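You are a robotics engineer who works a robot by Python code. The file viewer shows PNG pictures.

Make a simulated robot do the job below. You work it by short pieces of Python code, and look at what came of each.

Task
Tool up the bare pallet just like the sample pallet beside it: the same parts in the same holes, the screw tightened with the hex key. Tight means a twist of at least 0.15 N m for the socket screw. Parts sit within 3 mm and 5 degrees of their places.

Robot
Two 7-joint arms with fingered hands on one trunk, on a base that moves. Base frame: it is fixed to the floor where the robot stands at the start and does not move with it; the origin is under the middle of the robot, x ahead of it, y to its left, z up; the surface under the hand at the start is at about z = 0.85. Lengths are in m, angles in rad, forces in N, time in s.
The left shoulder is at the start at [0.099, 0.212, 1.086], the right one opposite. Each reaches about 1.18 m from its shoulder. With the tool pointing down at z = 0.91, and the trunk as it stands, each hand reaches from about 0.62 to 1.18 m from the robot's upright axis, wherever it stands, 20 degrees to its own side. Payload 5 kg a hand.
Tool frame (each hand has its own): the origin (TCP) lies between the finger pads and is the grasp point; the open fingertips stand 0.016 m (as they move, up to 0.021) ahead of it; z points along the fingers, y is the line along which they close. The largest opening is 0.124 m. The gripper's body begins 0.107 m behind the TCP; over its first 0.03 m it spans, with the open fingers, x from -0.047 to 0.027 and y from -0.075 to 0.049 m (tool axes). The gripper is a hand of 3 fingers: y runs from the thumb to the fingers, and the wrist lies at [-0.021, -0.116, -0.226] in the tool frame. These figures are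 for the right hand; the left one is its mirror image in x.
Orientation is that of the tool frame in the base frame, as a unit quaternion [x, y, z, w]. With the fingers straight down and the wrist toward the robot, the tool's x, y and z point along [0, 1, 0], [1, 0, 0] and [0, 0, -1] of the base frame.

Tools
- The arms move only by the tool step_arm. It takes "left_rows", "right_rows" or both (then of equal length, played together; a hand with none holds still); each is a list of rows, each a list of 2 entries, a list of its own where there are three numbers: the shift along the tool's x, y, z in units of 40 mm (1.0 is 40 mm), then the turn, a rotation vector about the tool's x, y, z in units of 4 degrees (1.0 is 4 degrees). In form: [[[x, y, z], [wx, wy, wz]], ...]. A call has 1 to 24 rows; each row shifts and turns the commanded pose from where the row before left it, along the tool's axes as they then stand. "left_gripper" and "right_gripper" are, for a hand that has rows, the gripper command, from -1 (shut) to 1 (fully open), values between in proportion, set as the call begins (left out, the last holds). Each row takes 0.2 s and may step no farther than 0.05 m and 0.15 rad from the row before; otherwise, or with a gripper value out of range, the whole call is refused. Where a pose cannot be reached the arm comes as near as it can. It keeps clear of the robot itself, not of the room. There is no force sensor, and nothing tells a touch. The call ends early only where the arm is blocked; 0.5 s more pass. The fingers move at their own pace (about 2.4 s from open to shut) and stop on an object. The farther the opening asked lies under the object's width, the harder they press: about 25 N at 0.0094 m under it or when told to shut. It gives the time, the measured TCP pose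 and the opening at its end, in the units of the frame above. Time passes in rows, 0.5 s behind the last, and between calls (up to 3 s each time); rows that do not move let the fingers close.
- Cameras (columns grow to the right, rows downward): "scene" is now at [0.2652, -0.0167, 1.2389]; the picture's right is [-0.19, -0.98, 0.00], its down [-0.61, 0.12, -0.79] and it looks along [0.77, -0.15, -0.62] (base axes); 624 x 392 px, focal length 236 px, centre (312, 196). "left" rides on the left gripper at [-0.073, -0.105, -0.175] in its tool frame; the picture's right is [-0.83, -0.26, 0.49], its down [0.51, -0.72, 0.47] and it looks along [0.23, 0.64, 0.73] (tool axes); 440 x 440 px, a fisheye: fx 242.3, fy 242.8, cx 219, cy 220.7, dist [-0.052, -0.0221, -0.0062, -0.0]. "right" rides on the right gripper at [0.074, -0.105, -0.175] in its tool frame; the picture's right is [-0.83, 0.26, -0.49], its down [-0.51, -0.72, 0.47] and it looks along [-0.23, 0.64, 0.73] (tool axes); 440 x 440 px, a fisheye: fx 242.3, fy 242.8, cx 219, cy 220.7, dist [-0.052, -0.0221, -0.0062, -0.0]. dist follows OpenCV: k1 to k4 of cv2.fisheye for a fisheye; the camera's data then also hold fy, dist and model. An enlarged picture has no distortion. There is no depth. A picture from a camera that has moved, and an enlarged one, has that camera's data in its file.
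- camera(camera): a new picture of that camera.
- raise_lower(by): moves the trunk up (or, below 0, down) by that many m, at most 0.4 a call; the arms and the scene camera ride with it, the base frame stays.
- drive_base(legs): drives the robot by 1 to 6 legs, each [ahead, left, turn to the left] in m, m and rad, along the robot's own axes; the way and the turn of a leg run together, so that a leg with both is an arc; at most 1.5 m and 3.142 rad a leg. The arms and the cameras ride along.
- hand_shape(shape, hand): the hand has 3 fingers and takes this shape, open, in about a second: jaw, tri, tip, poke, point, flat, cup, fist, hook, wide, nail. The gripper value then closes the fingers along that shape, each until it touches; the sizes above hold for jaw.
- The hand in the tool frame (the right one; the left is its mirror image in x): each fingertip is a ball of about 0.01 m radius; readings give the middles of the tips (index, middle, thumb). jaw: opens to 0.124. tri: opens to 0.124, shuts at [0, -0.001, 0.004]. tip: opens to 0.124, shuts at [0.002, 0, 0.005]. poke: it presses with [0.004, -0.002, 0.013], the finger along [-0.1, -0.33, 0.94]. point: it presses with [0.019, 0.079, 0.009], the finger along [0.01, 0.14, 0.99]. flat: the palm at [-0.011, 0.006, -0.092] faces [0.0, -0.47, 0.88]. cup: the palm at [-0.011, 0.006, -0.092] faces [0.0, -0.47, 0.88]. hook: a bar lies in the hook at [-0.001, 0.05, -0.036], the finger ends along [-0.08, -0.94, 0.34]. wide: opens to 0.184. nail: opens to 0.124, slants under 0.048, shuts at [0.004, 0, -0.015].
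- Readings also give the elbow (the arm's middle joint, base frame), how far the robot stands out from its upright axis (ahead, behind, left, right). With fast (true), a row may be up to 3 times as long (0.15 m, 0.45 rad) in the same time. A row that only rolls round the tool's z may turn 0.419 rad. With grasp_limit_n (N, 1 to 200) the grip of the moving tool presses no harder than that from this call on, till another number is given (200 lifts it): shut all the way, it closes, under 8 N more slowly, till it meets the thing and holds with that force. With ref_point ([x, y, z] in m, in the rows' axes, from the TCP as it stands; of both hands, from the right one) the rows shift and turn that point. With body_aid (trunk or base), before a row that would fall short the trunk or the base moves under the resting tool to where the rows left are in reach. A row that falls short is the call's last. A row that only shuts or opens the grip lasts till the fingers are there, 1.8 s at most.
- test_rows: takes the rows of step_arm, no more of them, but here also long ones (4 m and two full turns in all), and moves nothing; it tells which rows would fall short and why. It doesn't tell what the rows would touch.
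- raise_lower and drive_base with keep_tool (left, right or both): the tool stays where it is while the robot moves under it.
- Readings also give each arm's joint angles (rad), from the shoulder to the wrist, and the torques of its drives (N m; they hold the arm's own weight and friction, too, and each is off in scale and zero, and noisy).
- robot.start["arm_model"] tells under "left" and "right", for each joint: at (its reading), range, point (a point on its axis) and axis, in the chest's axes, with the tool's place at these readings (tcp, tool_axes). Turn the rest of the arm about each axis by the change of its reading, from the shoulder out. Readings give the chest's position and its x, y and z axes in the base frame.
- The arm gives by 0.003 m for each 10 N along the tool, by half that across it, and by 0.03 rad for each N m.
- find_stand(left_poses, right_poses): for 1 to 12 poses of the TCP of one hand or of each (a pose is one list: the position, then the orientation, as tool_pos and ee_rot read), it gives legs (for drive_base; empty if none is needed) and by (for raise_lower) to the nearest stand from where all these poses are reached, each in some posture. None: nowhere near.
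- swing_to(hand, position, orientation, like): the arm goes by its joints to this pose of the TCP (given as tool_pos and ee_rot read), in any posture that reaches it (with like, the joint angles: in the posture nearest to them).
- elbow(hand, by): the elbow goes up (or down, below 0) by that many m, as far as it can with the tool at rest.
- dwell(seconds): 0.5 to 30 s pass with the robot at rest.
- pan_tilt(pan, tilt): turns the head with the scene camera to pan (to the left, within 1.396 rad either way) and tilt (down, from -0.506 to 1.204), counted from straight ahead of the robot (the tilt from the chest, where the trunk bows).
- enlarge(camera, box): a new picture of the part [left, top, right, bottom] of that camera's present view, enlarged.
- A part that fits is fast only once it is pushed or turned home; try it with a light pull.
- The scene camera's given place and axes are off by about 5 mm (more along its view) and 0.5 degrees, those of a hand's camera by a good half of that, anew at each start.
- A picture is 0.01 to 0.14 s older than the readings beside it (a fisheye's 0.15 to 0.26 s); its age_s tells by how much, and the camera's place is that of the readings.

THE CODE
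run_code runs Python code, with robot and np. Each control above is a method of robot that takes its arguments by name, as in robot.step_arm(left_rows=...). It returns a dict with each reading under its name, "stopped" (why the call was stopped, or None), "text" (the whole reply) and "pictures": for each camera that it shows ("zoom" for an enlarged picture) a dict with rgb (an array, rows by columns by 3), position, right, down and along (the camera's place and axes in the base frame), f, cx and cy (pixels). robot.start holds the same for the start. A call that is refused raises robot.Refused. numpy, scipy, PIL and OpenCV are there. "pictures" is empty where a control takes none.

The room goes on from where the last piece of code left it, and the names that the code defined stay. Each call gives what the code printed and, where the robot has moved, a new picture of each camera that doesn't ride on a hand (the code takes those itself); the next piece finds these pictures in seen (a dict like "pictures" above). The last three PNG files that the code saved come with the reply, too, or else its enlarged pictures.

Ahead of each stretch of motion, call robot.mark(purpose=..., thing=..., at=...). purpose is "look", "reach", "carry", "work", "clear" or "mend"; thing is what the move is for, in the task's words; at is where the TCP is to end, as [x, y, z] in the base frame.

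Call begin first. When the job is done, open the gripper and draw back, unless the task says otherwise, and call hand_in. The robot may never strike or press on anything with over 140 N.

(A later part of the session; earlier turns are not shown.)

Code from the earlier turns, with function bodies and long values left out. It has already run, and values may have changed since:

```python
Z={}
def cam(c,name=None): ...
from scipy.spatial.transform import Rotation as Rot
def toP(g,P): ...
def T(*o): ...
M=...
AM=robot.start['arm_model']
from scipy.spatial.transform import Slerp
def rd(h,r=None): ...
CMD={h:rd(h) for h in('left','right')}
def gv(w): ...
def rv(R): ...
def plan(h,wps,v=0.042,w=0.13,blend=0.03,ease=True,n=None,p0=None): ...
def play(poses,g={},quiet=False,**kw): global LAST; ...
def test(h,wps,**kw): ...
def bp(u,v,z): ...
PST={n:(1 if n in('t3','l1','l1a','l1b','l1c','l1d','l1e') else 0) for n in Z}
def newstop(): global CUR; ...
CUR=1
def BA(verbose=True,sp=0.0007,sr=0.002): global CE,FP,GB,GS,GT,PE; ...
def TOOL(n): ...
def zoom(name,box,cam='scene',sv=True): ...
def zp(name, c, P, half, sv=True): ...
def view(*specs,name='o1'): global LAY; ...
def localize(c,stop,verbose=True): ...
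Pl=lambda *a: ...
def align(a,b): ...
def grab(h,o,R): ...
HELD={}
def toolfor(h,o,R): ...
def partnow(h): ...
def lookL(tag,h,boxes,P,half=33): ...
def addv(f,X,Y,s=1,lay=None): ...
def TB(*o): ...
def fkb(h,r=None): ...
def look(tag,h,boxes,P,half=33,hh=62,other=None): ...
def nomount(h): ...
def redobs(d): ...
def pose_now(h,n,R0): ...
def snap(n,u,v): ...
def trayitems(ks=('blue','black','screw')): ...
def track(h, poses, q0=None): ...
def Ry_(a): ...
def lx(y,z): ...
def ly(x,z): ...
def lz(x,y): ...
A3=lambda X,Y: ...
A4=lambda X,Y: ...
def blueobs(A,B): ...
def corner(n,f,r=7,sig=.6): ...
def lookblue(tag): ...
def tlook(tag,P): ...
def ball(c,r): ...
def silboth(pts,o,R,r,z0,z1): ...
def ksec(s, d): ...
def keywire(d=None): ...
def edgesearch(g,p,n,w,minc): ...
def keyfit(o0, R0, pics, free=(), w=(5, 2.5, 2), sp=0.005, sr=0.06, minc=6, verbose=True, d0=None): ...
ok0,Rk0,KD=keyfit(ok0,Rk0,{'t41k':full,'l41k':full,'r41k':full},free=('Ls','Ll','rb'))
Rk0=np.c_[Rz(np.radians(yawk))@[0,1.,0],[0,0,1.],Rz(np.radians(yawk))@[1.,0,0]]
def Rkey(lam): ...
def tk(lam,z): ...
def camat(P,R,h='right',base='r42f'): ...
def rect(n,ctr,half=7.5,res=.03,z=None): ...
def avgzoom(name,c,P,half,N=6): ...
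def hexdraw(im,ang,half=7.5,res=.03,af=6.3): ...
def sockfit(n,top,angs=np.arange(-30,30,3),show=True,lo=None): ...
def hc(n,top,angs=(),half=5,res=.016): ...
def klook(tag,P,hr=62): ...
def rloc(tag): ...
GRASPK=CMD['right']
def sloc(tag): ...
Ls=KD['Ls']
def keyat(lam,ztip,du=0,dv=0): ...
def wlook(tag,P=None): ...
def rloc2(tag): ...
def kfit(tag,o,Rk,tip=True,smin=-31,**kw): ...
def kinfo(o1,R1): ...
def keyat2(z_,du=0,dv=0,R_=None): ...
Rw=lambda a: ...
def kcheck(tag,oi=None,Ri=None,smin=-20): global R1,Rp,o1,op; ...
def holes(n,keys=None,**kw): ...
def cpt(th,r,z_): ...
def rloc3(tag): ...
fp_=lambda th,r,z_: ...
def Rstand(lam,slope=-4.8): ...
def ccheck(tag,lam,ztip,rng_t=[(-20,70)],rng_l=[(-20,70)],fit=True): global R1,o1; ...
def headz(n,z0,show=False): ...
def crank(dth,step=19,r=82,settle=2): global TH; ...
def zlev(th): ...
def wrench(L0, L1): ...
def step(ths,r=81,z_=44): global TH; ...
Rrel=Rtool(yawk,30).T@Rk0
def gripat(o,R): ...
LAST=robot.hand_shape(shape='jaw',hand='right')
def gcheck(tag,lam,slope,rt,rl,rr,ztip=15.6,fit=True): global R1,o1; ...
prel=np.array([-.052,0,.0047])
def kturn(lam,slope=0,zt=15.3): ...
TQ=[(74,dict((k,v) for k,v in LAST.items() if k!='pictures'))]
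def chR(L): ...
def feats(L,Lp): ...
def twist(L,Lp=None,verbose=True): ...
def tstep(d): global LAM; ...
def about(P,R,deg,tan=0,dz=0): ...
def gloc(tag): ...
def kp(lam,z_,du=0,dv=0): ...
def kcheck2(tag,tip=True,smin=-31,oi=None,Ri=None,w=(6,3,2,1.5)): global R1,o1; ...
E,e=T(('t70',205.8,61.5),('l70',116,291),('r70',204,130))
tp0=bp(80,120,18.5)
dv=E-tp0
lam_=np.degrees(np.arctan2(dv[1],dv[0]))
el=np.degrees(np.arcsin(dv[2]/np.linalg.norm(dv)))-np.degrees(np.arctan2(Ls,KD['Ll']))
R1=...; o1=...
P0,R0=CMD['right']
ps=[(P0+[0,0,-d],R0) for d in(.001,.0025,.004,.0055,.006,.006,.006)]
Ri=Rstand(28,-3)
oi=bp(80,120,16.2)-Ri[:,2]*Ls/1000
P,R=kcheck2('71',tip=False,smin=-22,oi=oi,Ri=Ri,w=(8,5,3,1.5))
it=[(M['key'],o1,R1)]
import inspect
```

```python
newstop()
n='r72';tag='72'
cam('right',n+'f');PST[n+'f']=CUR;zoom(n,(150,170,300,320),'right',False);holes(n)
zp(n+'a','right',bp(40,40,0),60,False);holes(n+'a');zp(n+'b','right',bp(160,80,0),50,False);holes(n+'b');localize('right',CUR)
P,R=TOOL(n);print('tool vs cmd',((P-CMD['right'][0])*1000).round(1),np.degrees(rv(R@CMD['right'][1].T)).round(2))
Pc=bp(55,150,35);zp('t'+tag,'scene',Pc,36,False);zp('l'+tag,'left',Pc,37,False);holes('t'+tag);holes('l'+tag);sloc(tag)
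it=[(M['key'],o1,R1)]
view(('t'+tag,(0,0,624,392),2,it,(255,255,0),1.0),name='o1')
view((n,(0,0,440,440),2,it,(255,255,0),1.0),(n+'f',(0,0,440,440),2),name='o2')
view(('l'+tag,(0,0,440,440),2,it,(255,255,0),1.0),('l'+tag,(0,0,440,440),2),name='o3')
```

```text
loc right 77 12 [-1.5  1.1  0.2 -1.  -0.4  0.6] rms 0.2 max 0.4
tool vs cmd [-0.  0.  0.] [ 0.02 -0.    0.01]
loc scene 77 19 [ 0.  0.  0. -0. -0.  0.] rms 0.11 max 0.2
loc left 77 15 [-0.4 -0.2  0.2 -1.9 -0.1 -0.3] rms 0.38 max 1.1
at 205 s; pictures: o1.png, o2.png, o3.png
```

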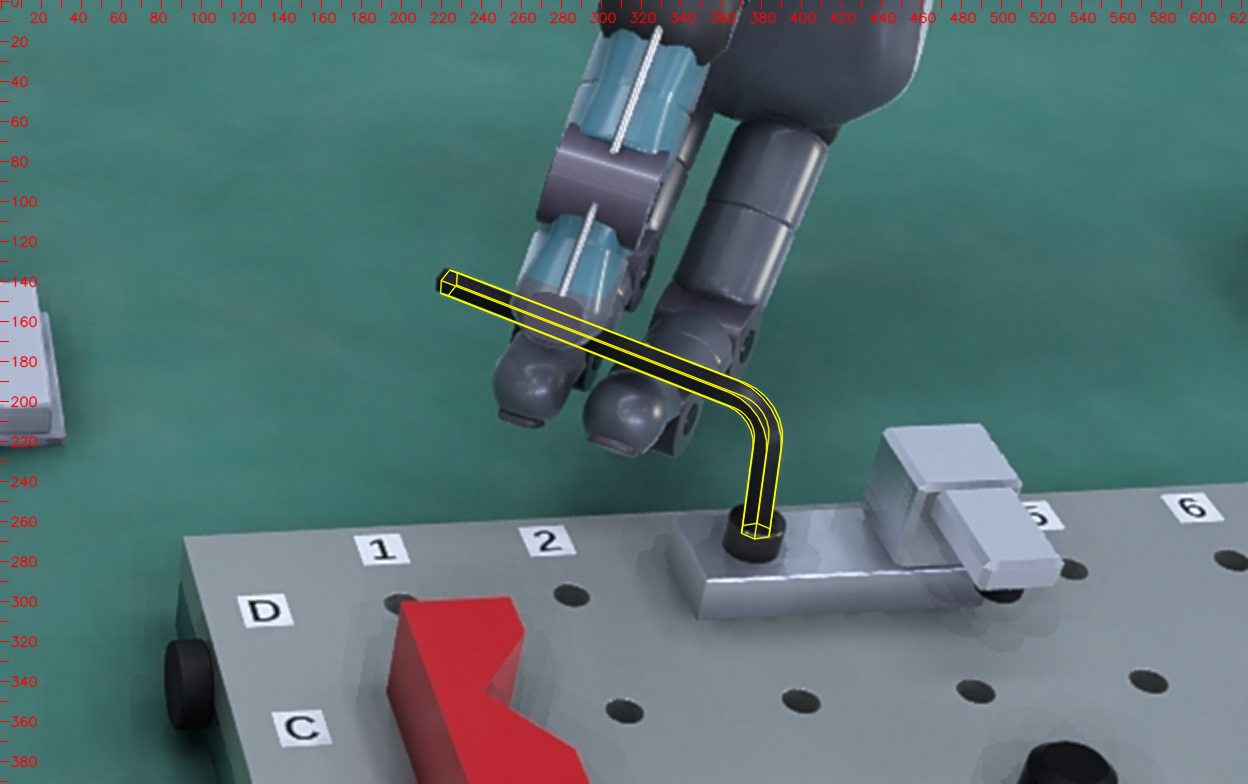

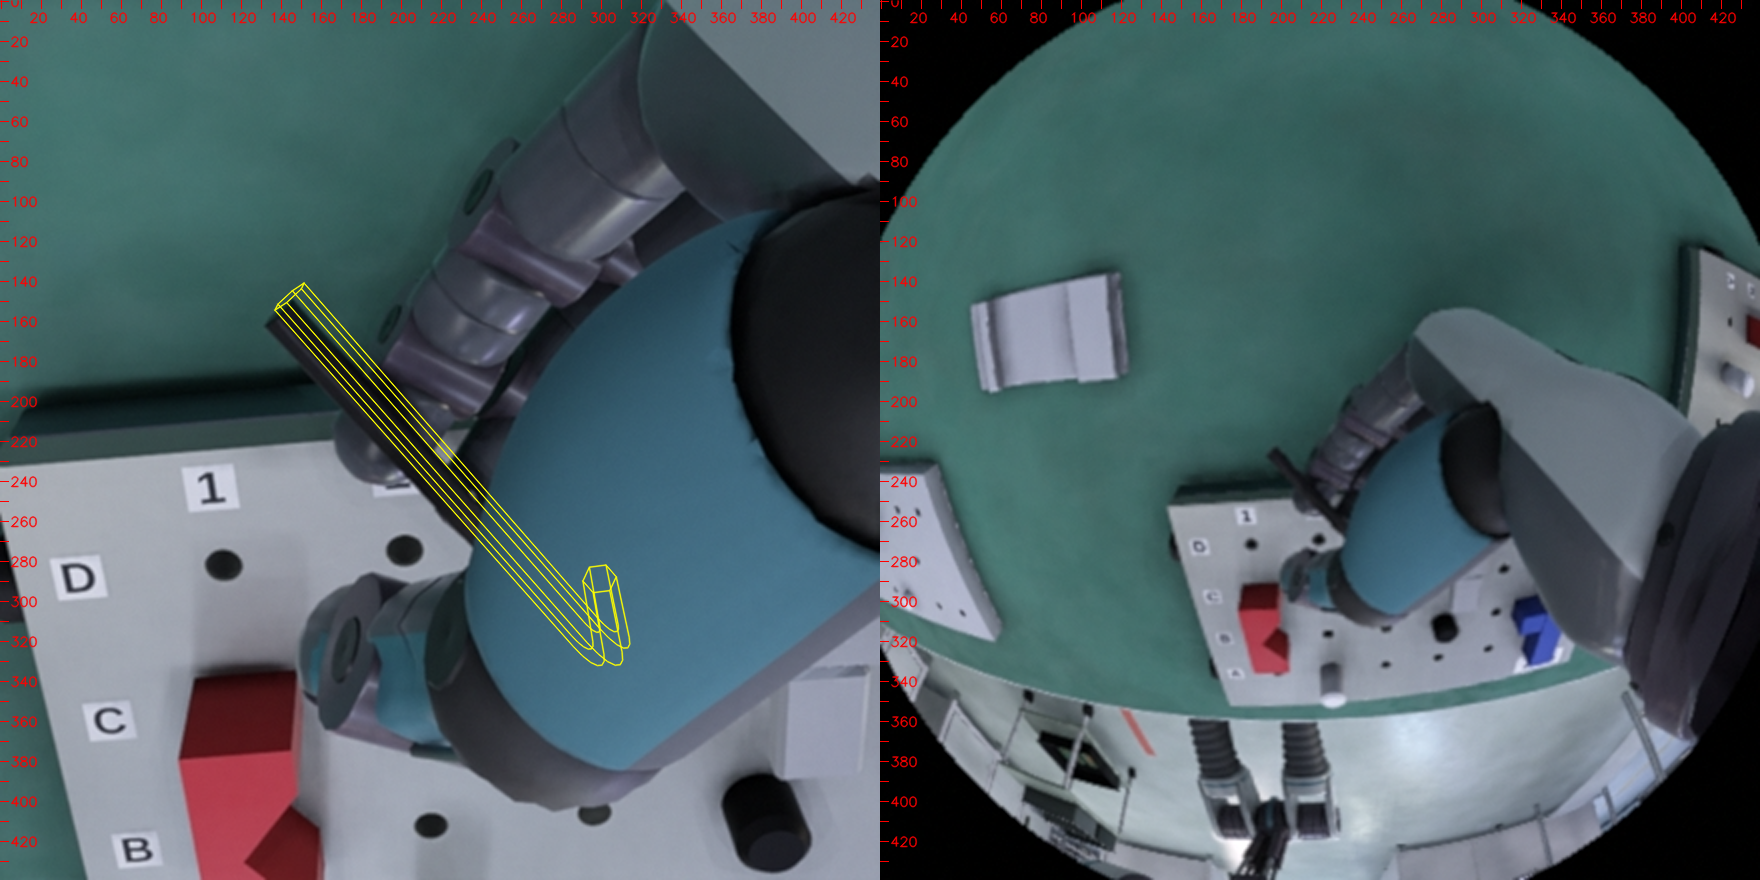

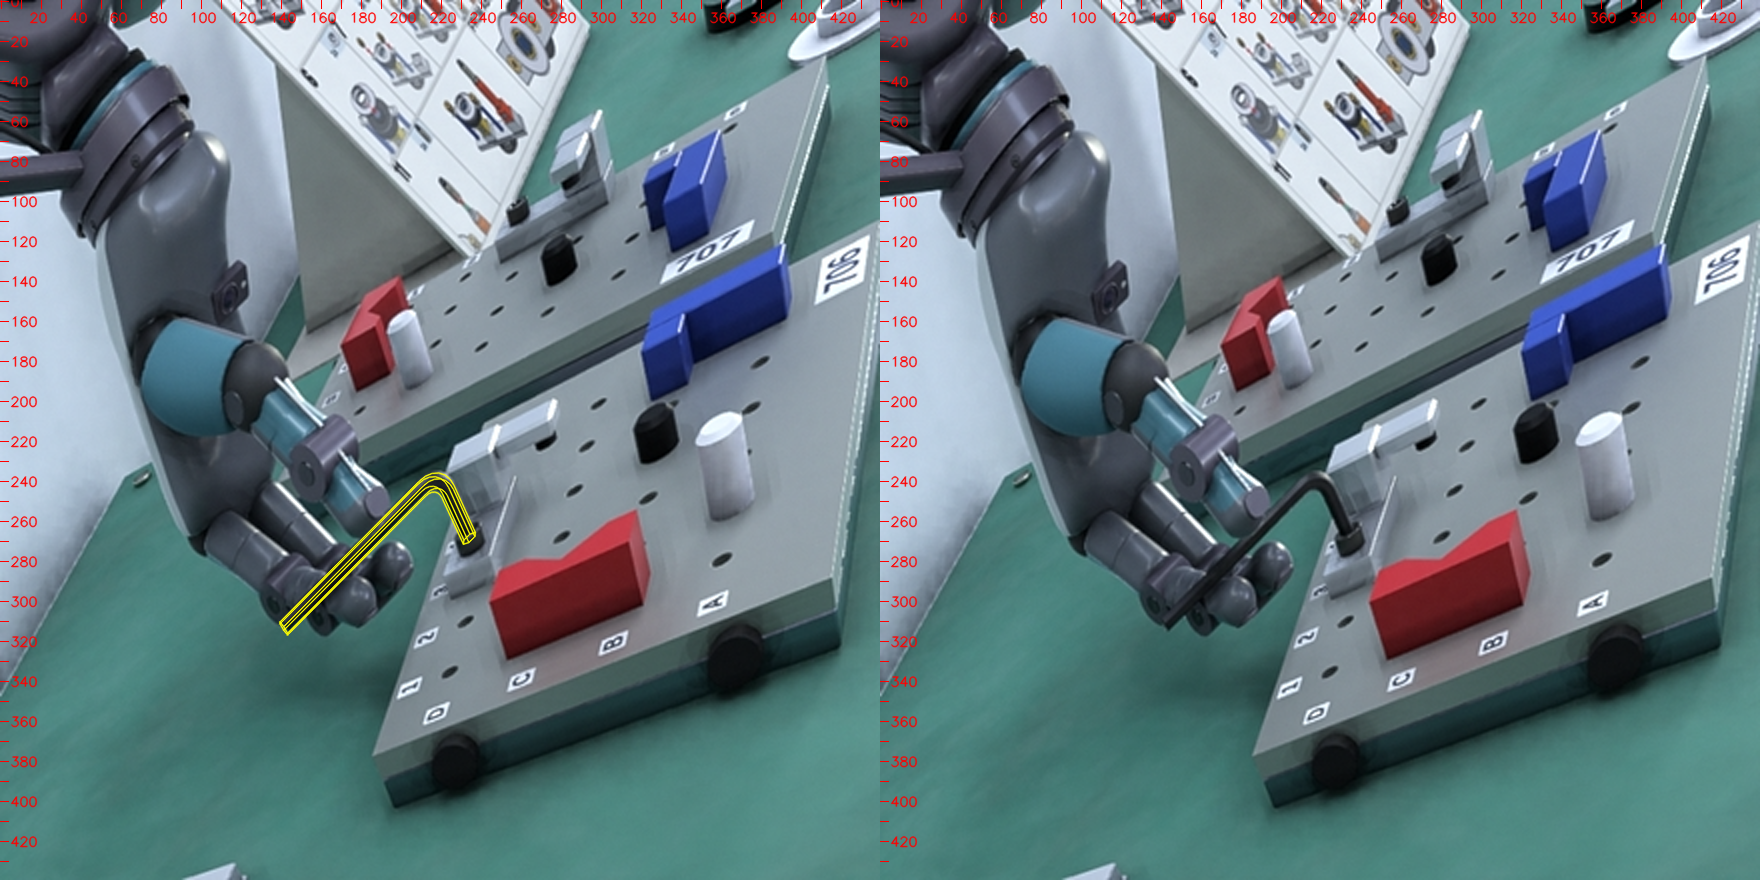

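```python
Pc=bp(60,140,35);zp('t72','scene',Pc,33,False);zp('l72','left',Pc,37,False)
R0=Rstand(32,-6);o0=bp(80,120,16)-R0[:,2]*Ls/1000
o1,R1,_=keyfit(o0,R0,{'t72':[(-25,30),(74,90),'end'],'l72':[(-24,22),(78,90),'end'],'r72':[(70,90),'end']},w=(8,4,2,1.5),minc=3);kinfo(o1,R1)
it=[(M['key'],o1,R1)]
view(('t72',(150,60,480,320),3,it,(255,255,0),1.0),('r72',(100,100,340,340),4,it,(255,255,0),1.0),name='o1')
view(('l72',(100,150,330,360),4,it,(255,255,0),1.0),('l72',(100,150,330,360),4),name='o2')
P,R=CMD['right']
for s in (30,40,50,60,70):
    print(s,((o1+R1[:,0]*s/1000-P)@R*1000).round(1))
Pg,Rg=gripat(o1,R1);print(Pg,(Pg-P)*1000,np.degrees(rv(Rg@R.T)))
```

```text
key o [ 0.6788 -0.294   0.9263] d mm [ 0.5 -0.   0.6] rot deg [-1.  -0.  -1.4] {'Ls': 32.15, 'Ll': 91.4, 'rb': 9.25, 'af': 6.0} sd [0.13 0.24 0.19] [0.75 0.37 0.13] bias px [-0.33 -0.42 -0.71]
   t72 60 med 0.11
   l72 40 med 0.28
   r72 20 med 0.2
tip [ 80.43 120.55  16.65] corner [ 77.87 123.18  48.59] lam 30.48 lever slope -6.49 roll 0.86
30 [-19.4   5.4  -1.1]
40 [-9.8  7.6 -2.7]
50 [-0.2  9.9 -4.2]
60 [ 9.4 12.2 -5.8]
70 [19.  14.4 -7.4]
[ 0.7257 -0.2711  0.9228] [10.0053 -8.5684 -4.2519] [ -4.5466   4.9978 -14.4782]
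at 205 s; pictures: o1.png, o2.png
```

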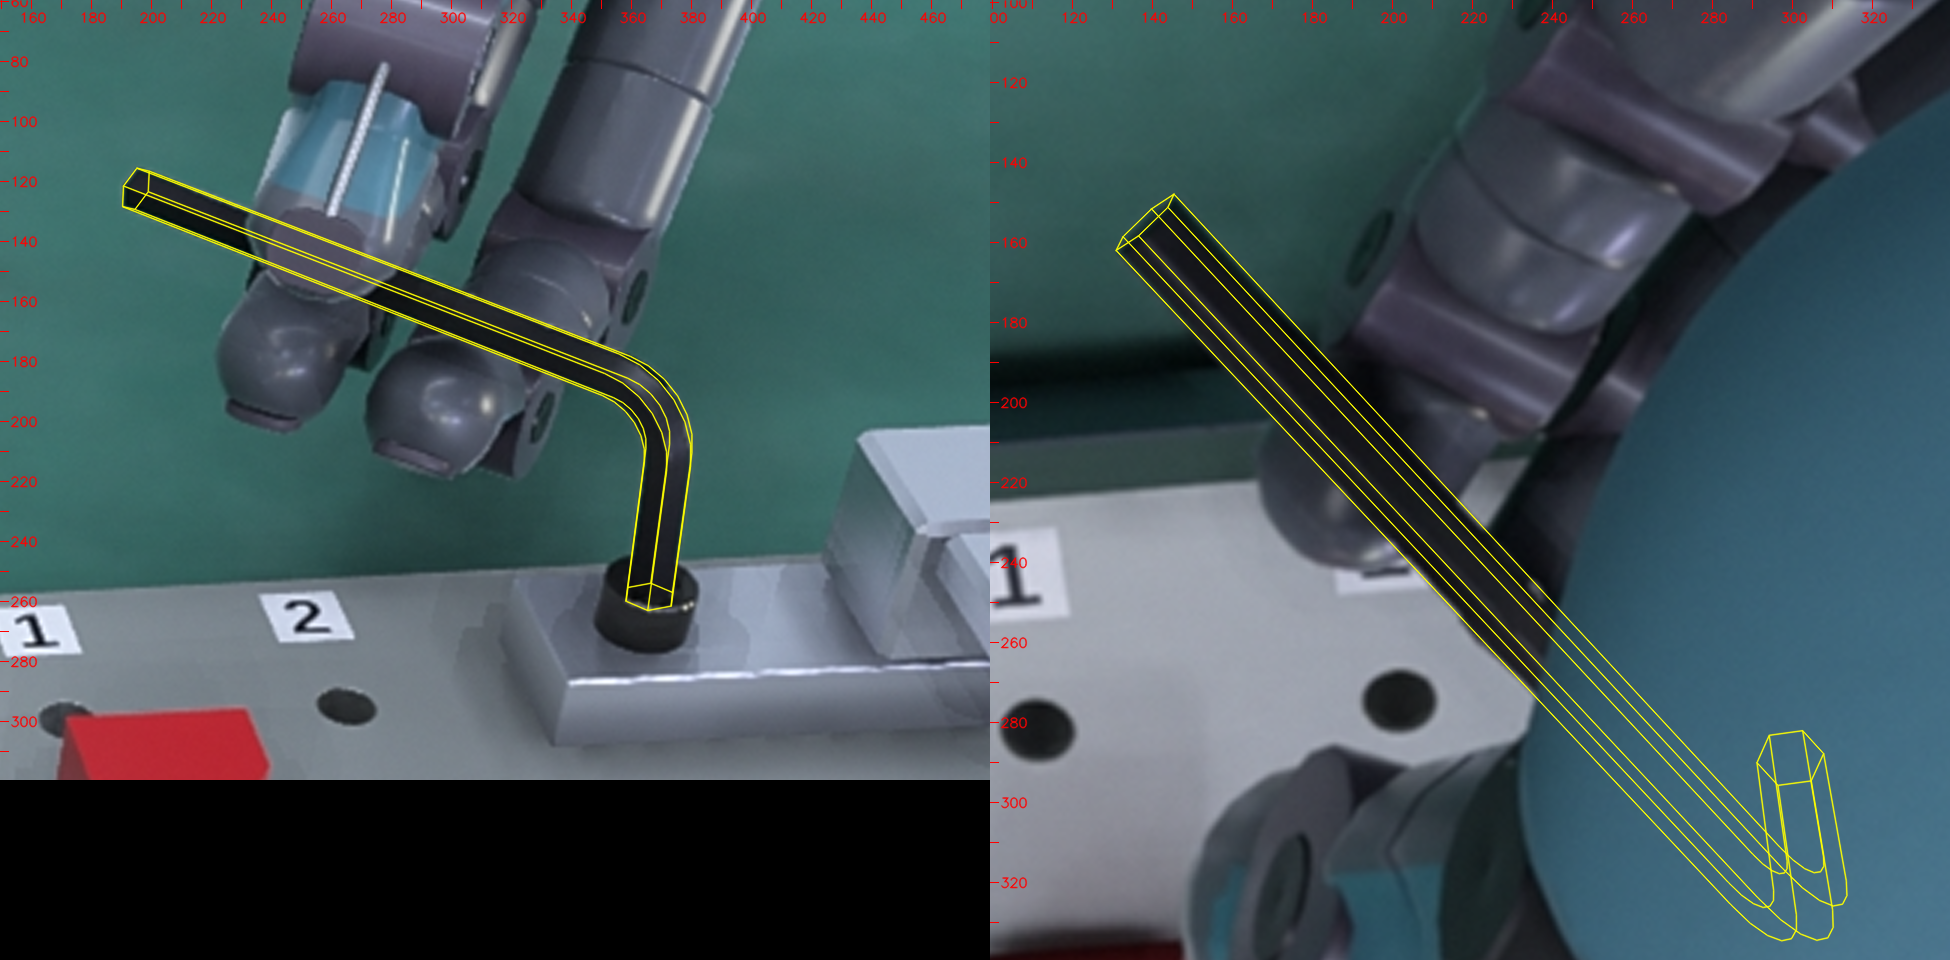

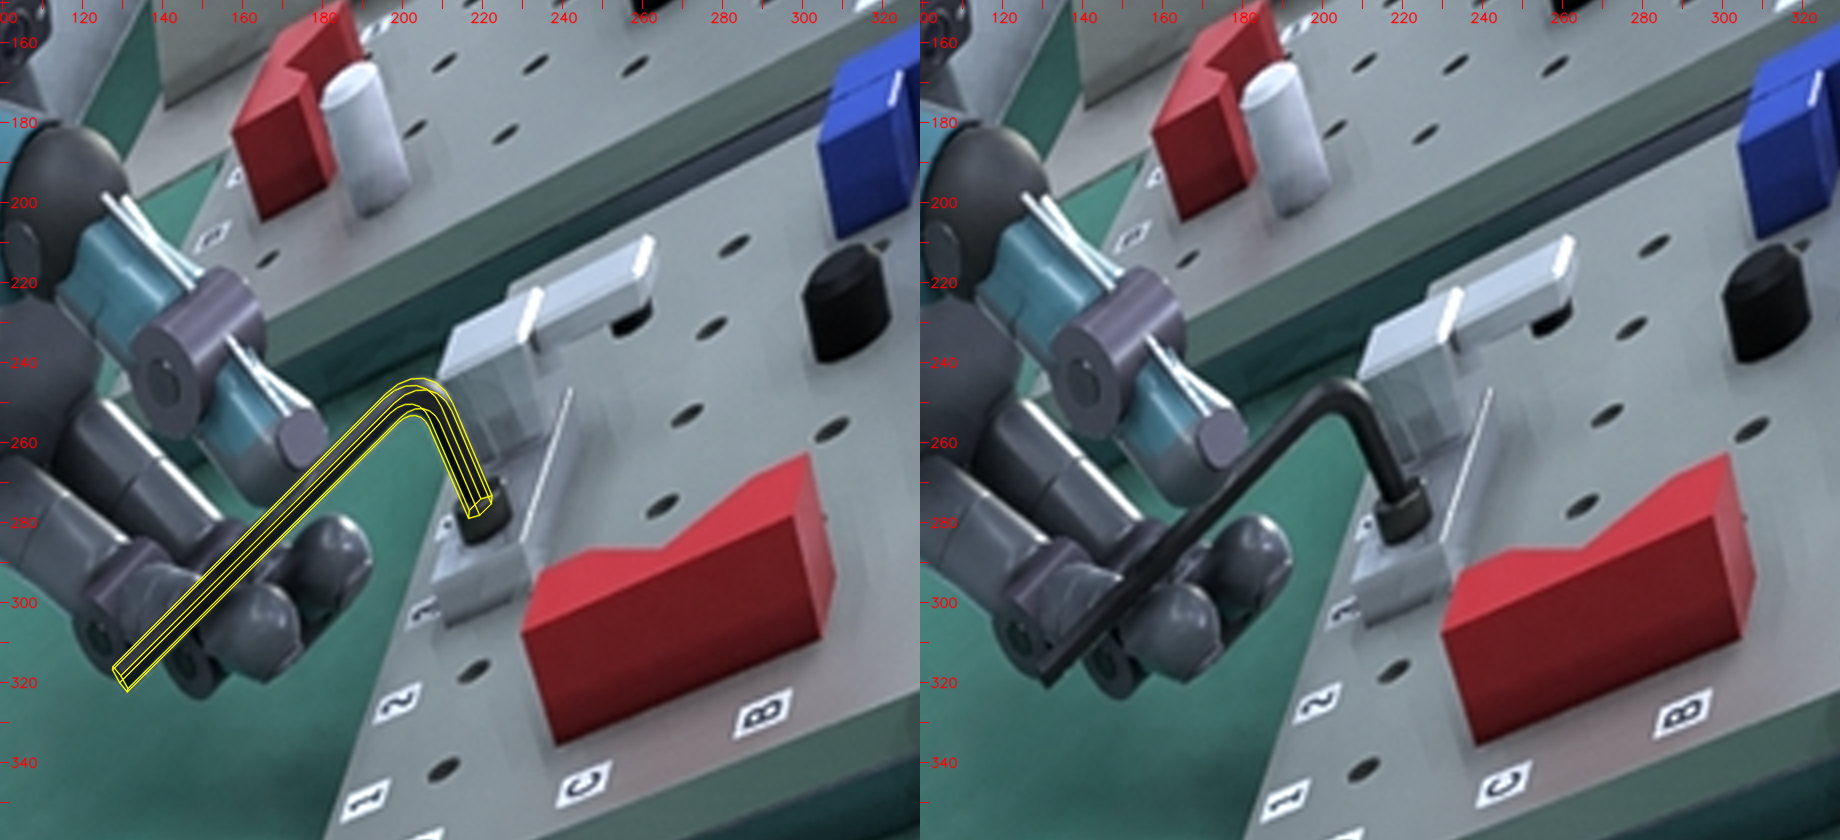

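```python
print(M.keys())
E=np.array(M['clamp']) if 'clamp' in M else None
print(type(M['clamp']),np.shape(M['clamp']))
print(np.unique((np.array(M['clamp']).reshape(-1,3)*1000).round(1),axis=0))
for k in ['q1','q2','q3','q4','q5','q6','q7','q8']:
    if k in T: print(k,T[k], ((np.array(T[k])-ok0)@Rk0*1000).round(1))
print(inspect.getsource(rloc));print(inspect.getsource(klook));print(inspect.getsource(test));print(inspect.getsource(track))
for i,(l,L) in enumerate(TQ):
    print(round(l,1),end=' ');twist(L,TQ[i-1][1] if i else None)
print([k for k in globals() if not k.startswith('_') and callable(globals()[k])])
```

```text
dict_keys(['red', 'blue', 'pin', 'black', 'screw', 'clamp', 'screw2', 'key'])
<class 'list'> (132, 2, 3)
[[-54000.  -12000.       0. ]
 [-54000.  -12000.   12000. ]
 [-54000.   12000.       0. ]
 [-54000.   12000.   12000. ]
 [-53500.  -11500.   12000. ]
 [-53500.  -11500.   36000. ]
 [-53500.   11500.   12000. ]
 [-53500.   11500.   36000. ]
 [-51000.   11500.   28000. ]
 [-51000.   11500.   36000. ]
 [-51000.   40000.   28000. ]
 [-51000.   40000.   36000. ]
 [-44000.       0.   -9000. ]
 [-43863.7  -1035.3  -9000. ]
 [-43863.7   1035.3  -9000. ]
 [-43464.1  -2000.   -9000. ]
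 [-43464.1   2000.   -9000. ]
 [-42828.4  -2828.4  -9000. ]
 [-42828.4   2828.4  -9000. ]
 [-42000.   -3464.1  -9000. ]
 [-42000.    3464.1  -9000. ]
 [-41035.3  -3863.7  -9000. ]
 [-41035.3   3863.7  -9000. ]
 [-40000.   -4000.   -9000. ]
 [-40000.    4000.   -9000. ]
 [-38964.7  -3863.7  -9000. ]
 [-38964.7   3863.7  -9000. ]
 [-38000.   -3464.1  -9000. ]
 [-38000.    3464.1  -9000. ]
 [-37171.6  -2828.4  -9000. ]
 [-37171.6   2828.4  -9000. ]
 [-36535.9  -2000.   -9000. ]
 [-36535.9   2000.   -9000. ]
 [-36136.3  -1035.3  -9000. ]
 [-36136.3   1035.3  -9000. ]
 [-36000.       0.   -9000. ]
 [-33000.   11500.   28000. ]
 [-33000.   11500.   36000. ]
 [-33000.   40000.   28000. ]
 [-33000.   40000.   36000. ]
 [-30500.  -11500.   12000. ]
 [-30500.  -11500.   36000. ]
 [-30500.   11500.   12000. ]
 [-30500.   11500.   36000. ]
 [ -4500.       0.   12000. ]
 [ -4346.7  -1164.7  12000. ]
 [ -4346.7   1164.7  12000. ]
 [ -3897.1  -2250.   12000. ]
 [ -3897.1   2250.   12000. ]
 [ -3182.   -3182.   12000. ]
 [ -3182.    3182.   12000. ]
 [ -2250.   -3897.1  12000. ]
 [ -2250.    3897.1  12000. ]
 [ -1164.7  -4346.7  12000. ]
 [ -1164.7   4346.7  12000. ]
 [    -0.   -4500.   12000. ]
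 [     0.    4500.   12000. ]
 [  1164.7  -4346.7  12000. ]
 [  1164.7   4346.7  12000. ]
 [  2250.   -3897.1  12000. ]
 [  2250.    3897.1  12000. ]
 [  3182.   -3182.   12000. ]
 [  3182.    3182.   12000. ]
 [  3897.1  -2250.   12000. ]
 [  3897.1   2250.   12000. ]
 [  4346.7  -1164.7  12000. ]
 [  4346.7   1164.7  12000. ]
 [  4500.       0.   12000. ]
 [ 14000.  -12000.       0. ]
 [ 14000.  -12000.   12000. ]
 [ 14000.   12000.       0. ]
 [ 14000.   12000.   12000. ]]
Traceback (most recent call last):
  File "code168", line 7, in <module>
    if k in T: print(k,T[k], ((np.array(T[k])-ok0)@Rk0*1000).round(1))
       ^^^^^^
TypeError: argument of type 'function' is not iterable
at 205 s; pictures: none, as the robot has not moved
```

```python
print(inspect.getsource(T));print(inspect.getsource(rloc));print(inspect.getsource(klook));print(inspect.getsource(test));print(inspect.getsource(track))
for k in ['q1','q2','q3','q4','q5','q6','q7','q8']:
    try:
        p=T(k);print(k,p, ((np.array(p)-ok0)@Rk0*1000).round(1))
    except Exception as e: print(k,'none')
for i,(l,L) in enumerate(TQ):
    print(round(l,1),end=' ');twist(L,TQ[i-1][1] if i else None)
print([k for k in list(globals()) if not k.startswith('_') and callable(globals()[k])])
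```

```text
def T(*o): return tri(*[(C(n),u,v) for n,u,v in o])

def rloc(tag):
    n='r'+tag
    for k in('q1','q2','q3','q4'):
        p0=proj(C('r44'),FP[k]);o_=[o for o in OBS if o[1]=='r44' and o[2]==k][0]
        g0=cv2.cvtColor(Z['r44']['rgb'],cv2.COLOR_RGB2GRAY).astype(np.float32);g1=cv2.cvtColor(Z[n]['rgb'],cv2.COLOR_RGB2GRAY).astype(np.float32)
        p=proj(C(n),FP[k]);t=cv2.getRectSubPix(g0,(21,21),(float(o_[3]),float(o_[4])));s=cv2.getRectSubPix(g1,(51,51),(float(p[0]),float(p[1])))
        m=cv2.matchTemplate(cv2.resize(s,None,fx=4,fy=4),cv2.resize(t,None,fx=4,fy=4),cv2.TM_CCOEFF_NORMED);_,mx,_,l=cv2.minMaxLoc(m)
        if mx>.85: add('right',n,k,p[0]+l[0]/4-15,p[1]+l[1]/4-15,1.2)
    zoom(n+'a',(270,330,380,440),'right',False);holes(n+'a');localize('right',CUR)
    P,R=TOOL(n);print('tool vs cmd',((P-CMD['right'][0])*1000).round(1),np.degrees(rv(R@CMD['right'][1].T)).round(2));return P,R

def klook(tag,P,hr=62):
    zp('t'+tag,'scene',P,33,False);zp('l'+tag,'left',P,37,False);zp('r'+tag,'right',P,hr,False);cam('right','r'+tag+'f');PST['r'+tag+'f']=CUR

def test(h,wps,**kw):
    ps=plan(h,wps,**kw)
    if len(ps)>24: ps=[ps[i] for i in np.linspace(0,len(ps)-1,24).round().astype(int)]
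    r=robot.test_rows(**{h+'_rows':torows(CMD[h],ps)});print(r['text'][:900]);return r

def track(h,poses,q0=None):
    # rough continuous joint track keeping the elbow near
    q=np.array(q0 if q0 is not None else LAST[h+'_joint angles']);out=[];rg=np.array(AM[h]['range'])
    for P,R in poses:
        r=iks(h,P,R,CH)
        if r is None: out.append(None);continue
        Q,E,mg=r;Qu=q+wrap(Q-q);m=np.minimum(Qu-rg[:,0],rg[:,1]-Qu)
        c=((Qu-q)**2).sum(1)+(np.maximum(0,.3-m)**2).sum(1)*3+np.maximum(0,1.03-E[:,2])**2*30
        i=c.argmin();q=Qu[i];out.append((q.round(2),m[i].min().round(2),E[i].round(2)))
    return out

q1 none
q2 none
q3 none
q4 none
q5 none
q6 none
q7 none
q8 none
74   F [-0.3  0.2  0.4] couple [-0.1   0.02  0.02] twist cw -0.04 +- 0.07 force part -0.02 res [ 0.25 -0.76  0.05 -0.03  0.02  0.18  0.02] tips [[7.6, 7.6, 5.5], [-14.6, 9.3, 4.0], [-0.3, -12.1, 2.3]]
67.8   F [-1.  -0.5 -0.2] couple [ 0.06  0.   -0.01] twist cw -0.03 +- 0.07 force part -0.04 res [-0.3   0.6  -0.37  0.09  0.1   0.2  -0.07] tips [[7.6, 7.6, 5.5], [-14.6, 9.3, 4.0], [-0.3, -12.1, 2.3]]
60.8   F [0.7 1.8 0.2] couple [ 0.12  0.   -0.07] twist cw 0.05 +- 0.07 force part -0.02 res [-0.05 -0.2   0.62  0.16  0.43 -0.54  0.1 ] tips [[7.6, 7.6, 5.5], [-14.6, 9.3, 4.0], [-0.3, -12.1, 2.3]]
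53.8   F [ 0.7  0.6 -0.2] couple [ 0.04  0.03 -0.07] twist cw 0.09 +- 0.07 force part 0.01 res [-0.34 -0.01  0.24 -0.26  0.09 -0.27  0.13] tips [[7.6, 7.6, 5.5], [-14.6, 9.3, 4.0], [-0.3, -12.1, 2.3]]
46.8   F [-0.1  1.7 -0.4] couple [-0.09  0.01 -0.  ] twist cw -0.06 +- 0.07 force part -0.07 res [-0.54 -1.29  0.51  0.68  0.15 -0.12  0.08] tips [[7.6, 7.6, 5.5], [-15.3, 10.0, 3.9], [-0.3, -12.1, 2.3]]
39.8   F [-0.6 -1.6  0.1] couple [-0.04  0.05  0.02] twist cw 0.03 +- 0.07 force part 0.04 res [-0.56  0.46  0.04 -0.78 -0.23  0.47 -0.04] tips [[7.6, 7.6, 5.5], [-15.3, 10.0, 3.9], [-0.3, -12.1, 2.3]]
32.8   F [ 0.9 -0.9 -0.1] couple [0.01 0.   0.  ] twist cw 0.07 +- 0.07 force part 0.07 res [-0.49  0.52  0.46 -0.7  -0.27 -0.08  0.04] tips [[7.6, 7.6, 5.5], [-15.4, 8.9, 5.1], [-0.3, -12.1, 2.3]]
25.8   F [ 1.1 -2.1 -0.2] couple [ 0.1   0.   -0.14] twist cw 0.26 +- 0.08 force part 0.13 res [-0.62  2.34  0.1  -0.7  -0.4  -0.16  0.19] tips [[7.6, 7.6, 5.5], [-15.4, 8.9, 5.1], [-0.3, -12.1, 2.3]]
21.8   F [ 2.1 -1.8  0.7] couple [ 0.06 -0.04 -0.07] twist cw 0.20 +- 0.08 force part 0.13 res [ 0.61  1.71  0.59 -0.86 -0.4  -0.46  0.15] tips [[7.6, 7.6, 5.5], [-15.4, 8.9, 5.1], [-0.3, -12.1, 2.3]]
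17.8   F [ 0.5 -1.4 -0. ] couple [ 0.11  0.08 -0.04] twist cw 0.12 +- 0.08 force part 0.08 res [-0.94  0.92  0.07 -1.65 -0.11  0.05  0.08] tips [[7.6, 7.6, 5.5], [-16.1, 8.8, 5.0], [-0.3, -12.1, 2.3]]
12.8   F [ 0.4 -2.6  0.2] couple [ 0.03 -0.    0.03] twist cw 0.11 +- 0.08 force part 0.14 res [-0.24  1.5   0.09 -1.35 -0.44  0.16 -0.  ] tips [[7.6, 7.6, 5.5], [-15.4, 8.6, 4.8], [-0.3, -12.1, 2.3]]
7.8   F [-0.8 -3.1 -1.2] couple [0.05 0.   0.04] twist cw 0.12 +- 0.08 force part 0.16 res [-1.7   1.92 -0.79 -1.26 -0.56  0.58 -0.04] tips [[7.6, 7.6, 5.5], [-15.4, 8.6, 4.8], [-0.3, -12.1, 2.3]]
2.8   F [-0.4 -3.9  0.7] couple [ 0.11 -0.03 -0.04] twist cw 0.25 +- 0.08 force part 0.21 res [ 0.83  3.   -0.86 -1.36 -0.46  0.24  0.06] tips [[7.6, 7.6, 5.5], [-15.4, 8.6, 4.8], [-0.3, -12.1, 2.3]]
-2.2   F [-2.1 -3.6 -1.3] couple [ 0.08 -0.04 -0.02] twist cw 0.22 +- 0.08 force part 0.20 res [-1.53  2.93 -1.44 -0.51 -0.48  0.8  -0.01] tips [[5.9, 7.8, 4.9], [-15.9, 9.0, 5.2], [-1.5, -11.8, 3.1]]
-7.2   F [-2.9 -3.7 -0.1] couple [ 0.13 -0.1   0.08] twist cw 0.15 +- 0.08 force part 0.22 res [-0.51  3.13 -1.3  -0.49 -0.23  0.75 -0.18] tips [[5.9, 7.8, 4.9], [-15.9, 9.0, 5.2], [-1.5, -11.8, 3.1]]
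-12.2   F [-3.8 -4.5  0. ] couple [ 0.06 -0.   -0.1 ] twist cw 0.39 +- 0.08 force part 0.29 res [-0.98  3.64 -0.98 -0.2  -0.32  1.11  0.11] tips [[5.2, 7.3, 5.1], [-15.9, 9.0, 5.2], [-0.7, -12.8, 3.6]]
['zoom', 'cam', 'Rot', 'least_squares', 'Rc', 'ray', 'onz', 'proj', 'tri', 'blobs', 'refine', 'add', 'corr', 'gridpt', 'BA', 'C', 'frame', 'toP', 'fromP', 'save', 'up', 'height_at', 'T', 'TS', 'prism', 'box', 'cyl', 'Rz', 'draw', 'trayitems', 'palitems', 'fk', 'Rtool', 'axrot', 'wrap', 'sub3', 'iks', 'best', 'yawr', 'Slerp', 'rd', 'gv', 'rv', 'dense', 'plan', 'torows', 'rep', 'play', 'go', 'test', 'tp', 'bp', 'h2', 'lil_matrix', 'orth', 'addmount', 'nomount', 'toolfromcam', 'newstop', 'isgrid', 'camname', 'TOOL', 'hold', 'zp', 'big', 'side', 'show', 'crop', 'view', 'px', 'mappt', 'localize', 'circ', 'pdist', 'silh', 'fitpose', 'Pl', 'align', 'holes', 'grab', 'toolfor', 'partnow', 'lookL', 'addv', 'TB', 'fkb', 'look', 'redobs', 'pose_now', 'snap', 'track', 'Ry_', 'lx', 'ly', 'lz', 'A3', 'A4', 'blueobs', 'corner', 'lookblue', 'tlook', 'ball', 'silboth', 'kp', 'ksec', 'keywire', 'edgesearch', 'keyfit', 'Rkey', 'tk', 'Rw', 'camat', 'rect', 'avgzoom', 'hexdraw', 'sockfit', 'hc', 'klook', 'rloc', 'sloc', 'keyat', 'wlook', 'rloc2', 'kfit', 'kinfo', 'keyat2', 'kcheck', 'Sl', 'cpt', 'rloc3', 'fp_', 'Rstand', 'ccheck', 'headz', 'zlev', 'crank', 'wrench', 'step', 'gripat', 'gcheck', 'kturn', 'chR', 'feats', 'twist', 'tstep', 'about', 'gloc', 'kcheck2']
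at 205 s; pictures: none, as the robot has not moved
```

```python
for k in ['q1','q2','q3','q4','q5','q6','q7','q8']:
    if k in FP: p=FP[k];print(k,p, ((np.array(p)-ok0)@Rk0*1000).round(1))
print(Rk0,GRASPK,((GRASPK[0]-ok0)@Rk0*1000).round(1))
print([ (k,(np.array(p)-ok0)@Rk0*1000) for k,p in FP.items() if np.linalg.norm(np.array(p)-ok0)<.12])
H0=HELD['right']
HELD['right']=(np.array([-.058,0,.0047]),Rrel.copy())
for l,x in zip(range(30,-46,-5),track('right',[kturn(l,-2,15.8) for l in range(30,-46,-5)])): print(l,x)
HELD['right']=H0
print(AM['right']['range'],LAST['right_joint angles'])
Pk=ok0+Rk0@[.045,0,.01]
zp('t73k','scene',Pk,24,False);zp('r73k','right',Pk,50,False)
view(('t73k',(100,50,524,342),2),('r73k',(0,0,440,440),2),name='o1')
print([k for k in Z if k.startswith(('r44','t44','r45','t45','r46','r47','t47','t46'))])
```

```text
q1 [ 0.8693 -0.0721  0.8639] [85.  -2.6 46.7]
q2 [ 0.8686 -0.0797  0.8637] [77.5 -2.8 47.8]
q3 [ 0.872  -0.0564  0.8539] [100.8 -12.6  45.3]
q4 [ 0.8135 -0.0472  0.8532] [ 95.5 -13.3 -13.6]
q5 [ 0.7965 -0.1613  0.8633] [-19.4  -3.2  -2.1]
q6 [ 0.7949 -0.1653  0.8529] [-23.6 -13.6  -2.7]
[[ 0.245   0.      0.9695]
 [ 0.9695  0.     -0.245 ]
 [ 0.      1.      0.    ]] (array([ 0.8131, -0.0912,  0.8715]), array([[ 0.2394,  0.9078,  0.3443],
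       [ 0.9709, -0.224 , -0.0846],
       [ 0.0004,  0.3546, -0.935 ]])) [52.7  5.  -3.2]
[('kc1', array([-14.5746,  -3.6485,  55.9911])), ('kc2', array([10.972 , -3.6808, 53.6097])), ('kc3', array([ 95.5394, -14.4798, -12.9286])), ('kdot', array([44.023 ,  2.9402, -0.0458])), ('q1', array([84.9694, -2.5894, 46.6576])), ('q2', array([77.457 , -2.8404, 47.8434])), ('q3', array([100.8468, -12.6395,  45.3416])), ('q4', array([ 95.5195, -13.3161, -13.5597])), ('q5', array([-19.3563,  -3.1716,  -2.1377])), ('q6', array([-23.5874, -13.5815,  -2.7282]))]
30 (array([ 2.42,  0.99, -1.78,  1.54, -1.05,  1.58, -1.55]), np.float64(0.43), array([ 0.39, -0.59,  1.14]))
25 (array([ 2.43,  1.01, -1.79,  1.56, -1.05,  1.55, -1.48]), np.float64(0.46), array([ 0.38, -0.6 ,  1.14]))
20 (array([ 2.44,  1.04, -1.8 ,  1.58, -1.05,  1.51, -1.4 ]), np.float64(0.49), array([ 0.37, -0.61,  1.14]))
15 (array([ 2.46,  1.06, -1.81,  1.61, -1.05,  1.48, -1.32]), np.float64(0.51), array([ 0.36, -0.61,  1.14]))
10 (array([ 2.47,  1.09, -1.82,  1.64, -1.06,  1.44, -1.24]), np.float64(0.5), array([ 0.35, -0.62,  1.15]))
5 (array([ 2.49,  1.12, -1.84,  1.67, -1.07,  1.41, -1.15]), np.float64(0.48), array([ 0.33, -0.63,  1.15]))
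0 (array([ 2.51,  1.14, -1.86,  1.7 , -1.08,  1.37, -1.07]), np.float64(0.46), array([ 0.32, -0.63,  1.15]))
-5 (array([ 2.53,  1.17, -1.88,  1.73, -1.1 ,  1.34, -0.98]), np.float64(0.44), array([ 0.31, -0.64,  1.15]))
-10 (array([ 2.55,  1.19, -1.9 ,  1.76, -1.11,  1.31, -0.89]), np.float64(0.41), array([ 0.3 , -0.64,  1.15]))
-15 (array([ 2.58,  1.21, -1.93,  1.8 , -1.14,  1.27, -0.79]), np.float64(0.39), array([ 0.29, -0.65,  1.15]))
-20 (array([ 2.61,  1.23, -1.96,  1.83, -1.16,  1.24, -0.69]), np.float64(0.35), array([ 0.28, -0.65,  1.15]))
-25 (array([ 2.65,  1.25, -1.99,  1.87, -1.19,  1.21, -0.59]), np.float64(0.32), array([ 0.27, -0.66,  1.15]))
-30 (array([ 2.69,  1.27, -2.03,  1.91, -1.22,  1.19, -0.49]), np.float64(0.28), array([ 0.26, -0.66,  1.15]))
-35 (array([ 2.73,  1.29, -2.07,  1.94, -1.26,  1.16, -0.38]), np.float64(0.24), array([ 0.25, -0.66,  1.15]))
-40 (array([ 2.77,  1.3 , -2.11,  1.98, -1.3 ,  1.14, -0.27]), np.float64(0.2), array([ 0.24, -0.67,  1.16]))
-45 (array([ 2.81,  1.31, -2.16,  2.01, -1.34,  1.13, -0.15]), np.float64(0.15), array([ 0.24, -0.67,  1.16]))
[[-1.15192, 2.96706], [-0.40143, 2.56563], [-2.56563, 2.56563], [0.03491, 2.51327], [-2.86234, 2.86234], [-2.00713, 2.00713], [-3.00197, 3.00197]] [2.367, 0.941, -1.754, 1.508, -1.079, 1.625, -1.798]
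['t44', 'r44', 'r44f', 'r44a', 'r44b', 't45', 'r45', 'r45f', 'r45a', 't46', 'r46', 'r46f', 'r46a', 't47', 'r47', 'r47f', 'r47a', 't47p']
at 205 s; pictures: o1.png
```

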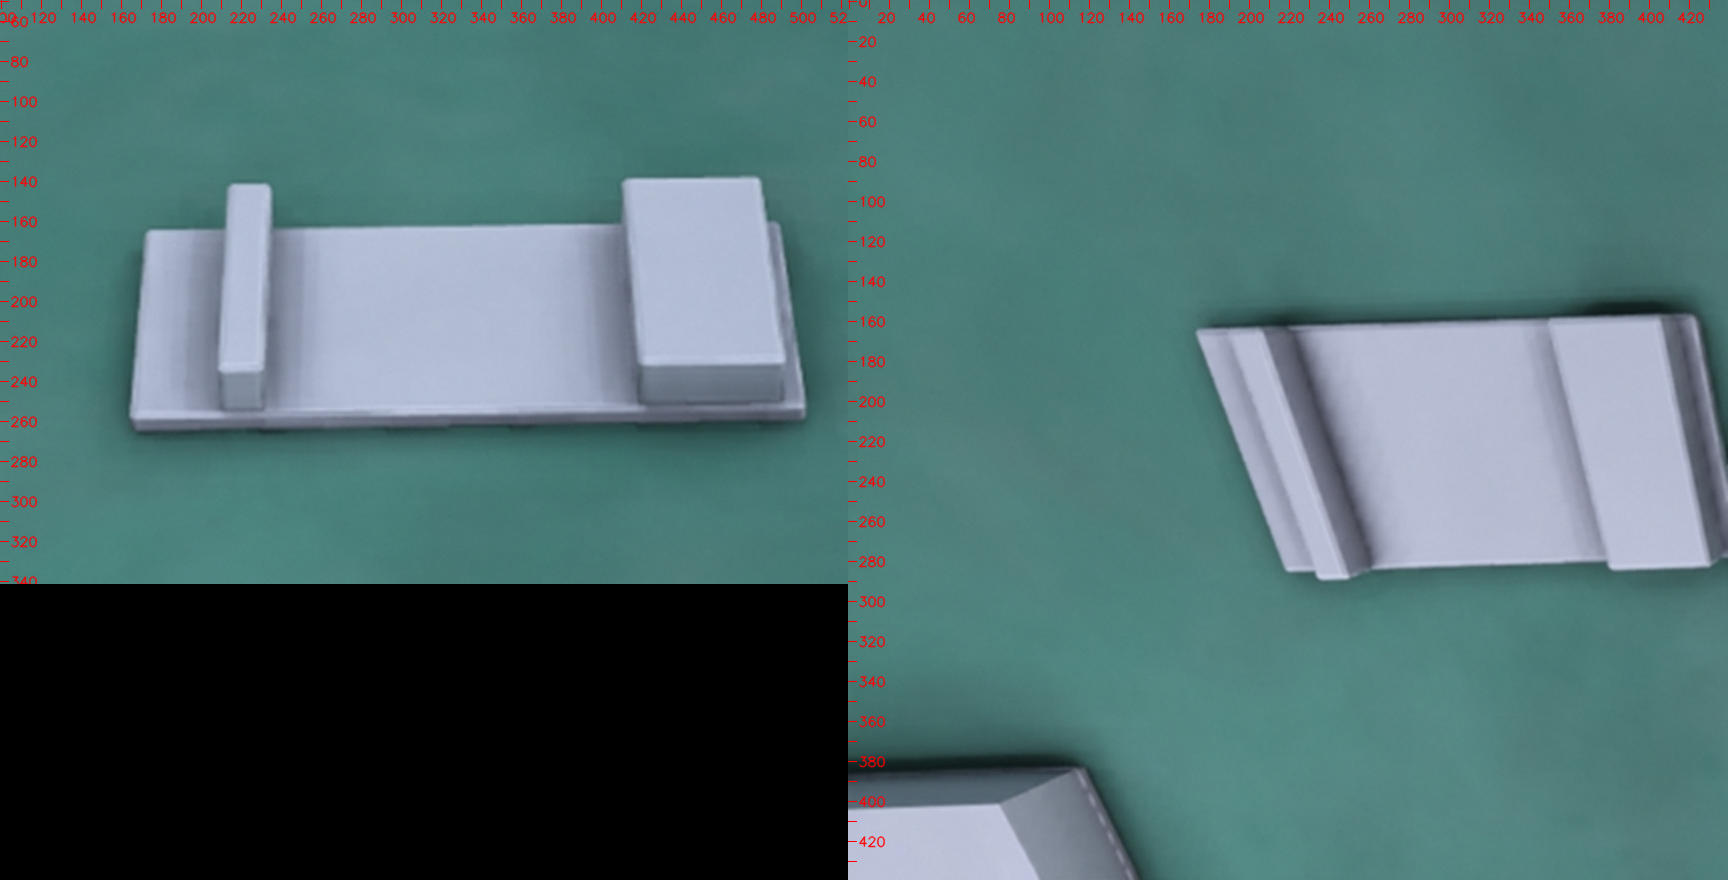

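```python
prel=np.array([-.067,0,.0047])
Rk=Rstand(30.5,-6.0);Pg,Rg=gripat(o1,Rk)
P,R=CMD['right']
Rm=Slerp([0,1],Rot.from_matrix([R,Rg]))(.3).as_matrix();Pm=P+(Pg-P)*.3+R[:,1]*.0035
ps=plan('right',[(Pm,Rm),(Pg,Rg)],n=4,blend=.003)
for p,r in ps:
    a=(o1-p)@r*1000;d=R1[:,0]@r
    print([np.round(np.linalg.norm(np.cross(np.array(t)*1000-a,d))-13,1) for t in LAST['right_fingertips']])
robot.mark(purpose='mend',thing='hex key',at=[round(float(x),4) for x in Pg])
play({'right':ps+[ps[-1]]*2});newstop()
P,R=gcheck('74',30.5,-6,[(-25,35),(82,90),'end'],[(-24,30),(82,90),'end'],[(78,90),'end'],ztip=16.4)
for s in (52,67,75): print(s,((o1+R1[:,0]*s/1000-P)@R*1000).round(1))
print((R.T@R1).round(3))
```

```text
[np.float64(1.5), np.float64(3.8), np.float64(13.2)]
[np.float64(3.6), np.float64(5.3), np.float64(9.7)]
[np.float64(4.8), np.float64(5.3), np.float64(8.6)]
[np.float64(5.5), np.float64(5.4), np.float64(8.2)]
right t 206.3 pos [ 0.7381 -0.2647  0.9209] err mm [-0.4 -1.2 -0.7] rot err deg [ 0.12 -0.28  0.06] w 0.0194 stop None
  tips [[0.0083, 0.0191, 0.0049], [-0.0154, 0.0188, 0.0051], [-0.0001, -0.0206, 0.0031]] q [2.384, 0.927, -1.766, 1.468, -1.054, 1.635, -1.55] tau [38.84, -3.91, 17.37, -0.74, 0.7, -0.1, -0.03] elb [0.4115, -0.5731, 1.1465] chest [0.0812, -0.0, 1.1044]
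loc right 78 8 [-0.2  1.4  0.9 -0.3  2.8 -1.7] rms 0.19 max 0.4
tool vs cmd [0.4 0.2 1. ] [ 0.04 -0.24 -0.03]
loc scene 78 19 [-0.  0.  0.  0.  0.  0.] rms 0.13 max 0.2
loc left 78 14 [-0.2 -0.   0.1 -1.4 -0.2 -0.1] rms 0.37 max 1.0
key o [ 0.6792 -0.2936  0.9265] d mm [0.8 0.4 0.4] rot deg [-1.7  0.6 -0. ] {'Ls': 32.15, 'Ll': 91.4, 'rb': 9.25, 'af': 6.0} sd [0.15 0.25 0.2 ] [0.79 0.38 0.14] bias px [-0.29 -0.37 -0.89]
   t74 54 med 0.12
   l74 46 med 0.17
   r74 11 med 0.16
tip [ 80.45 120.5   16.89] corner [ 77.47 123.45  48.76] lam 30.35 lever slope -7.41 roll 1.14
52 [-14.9   1.8   5.8]
67 [0.1 2.1 6. ]
75 [8.1 2.3 6.1]
[[ 1.    -0.001 -0.029]
 [ 0.026  0.484  0.875]
 [ 0.013 -0.875  0.484]]
at 206 s; pictures: scene, r74f.png, o1.png, o2.png
```

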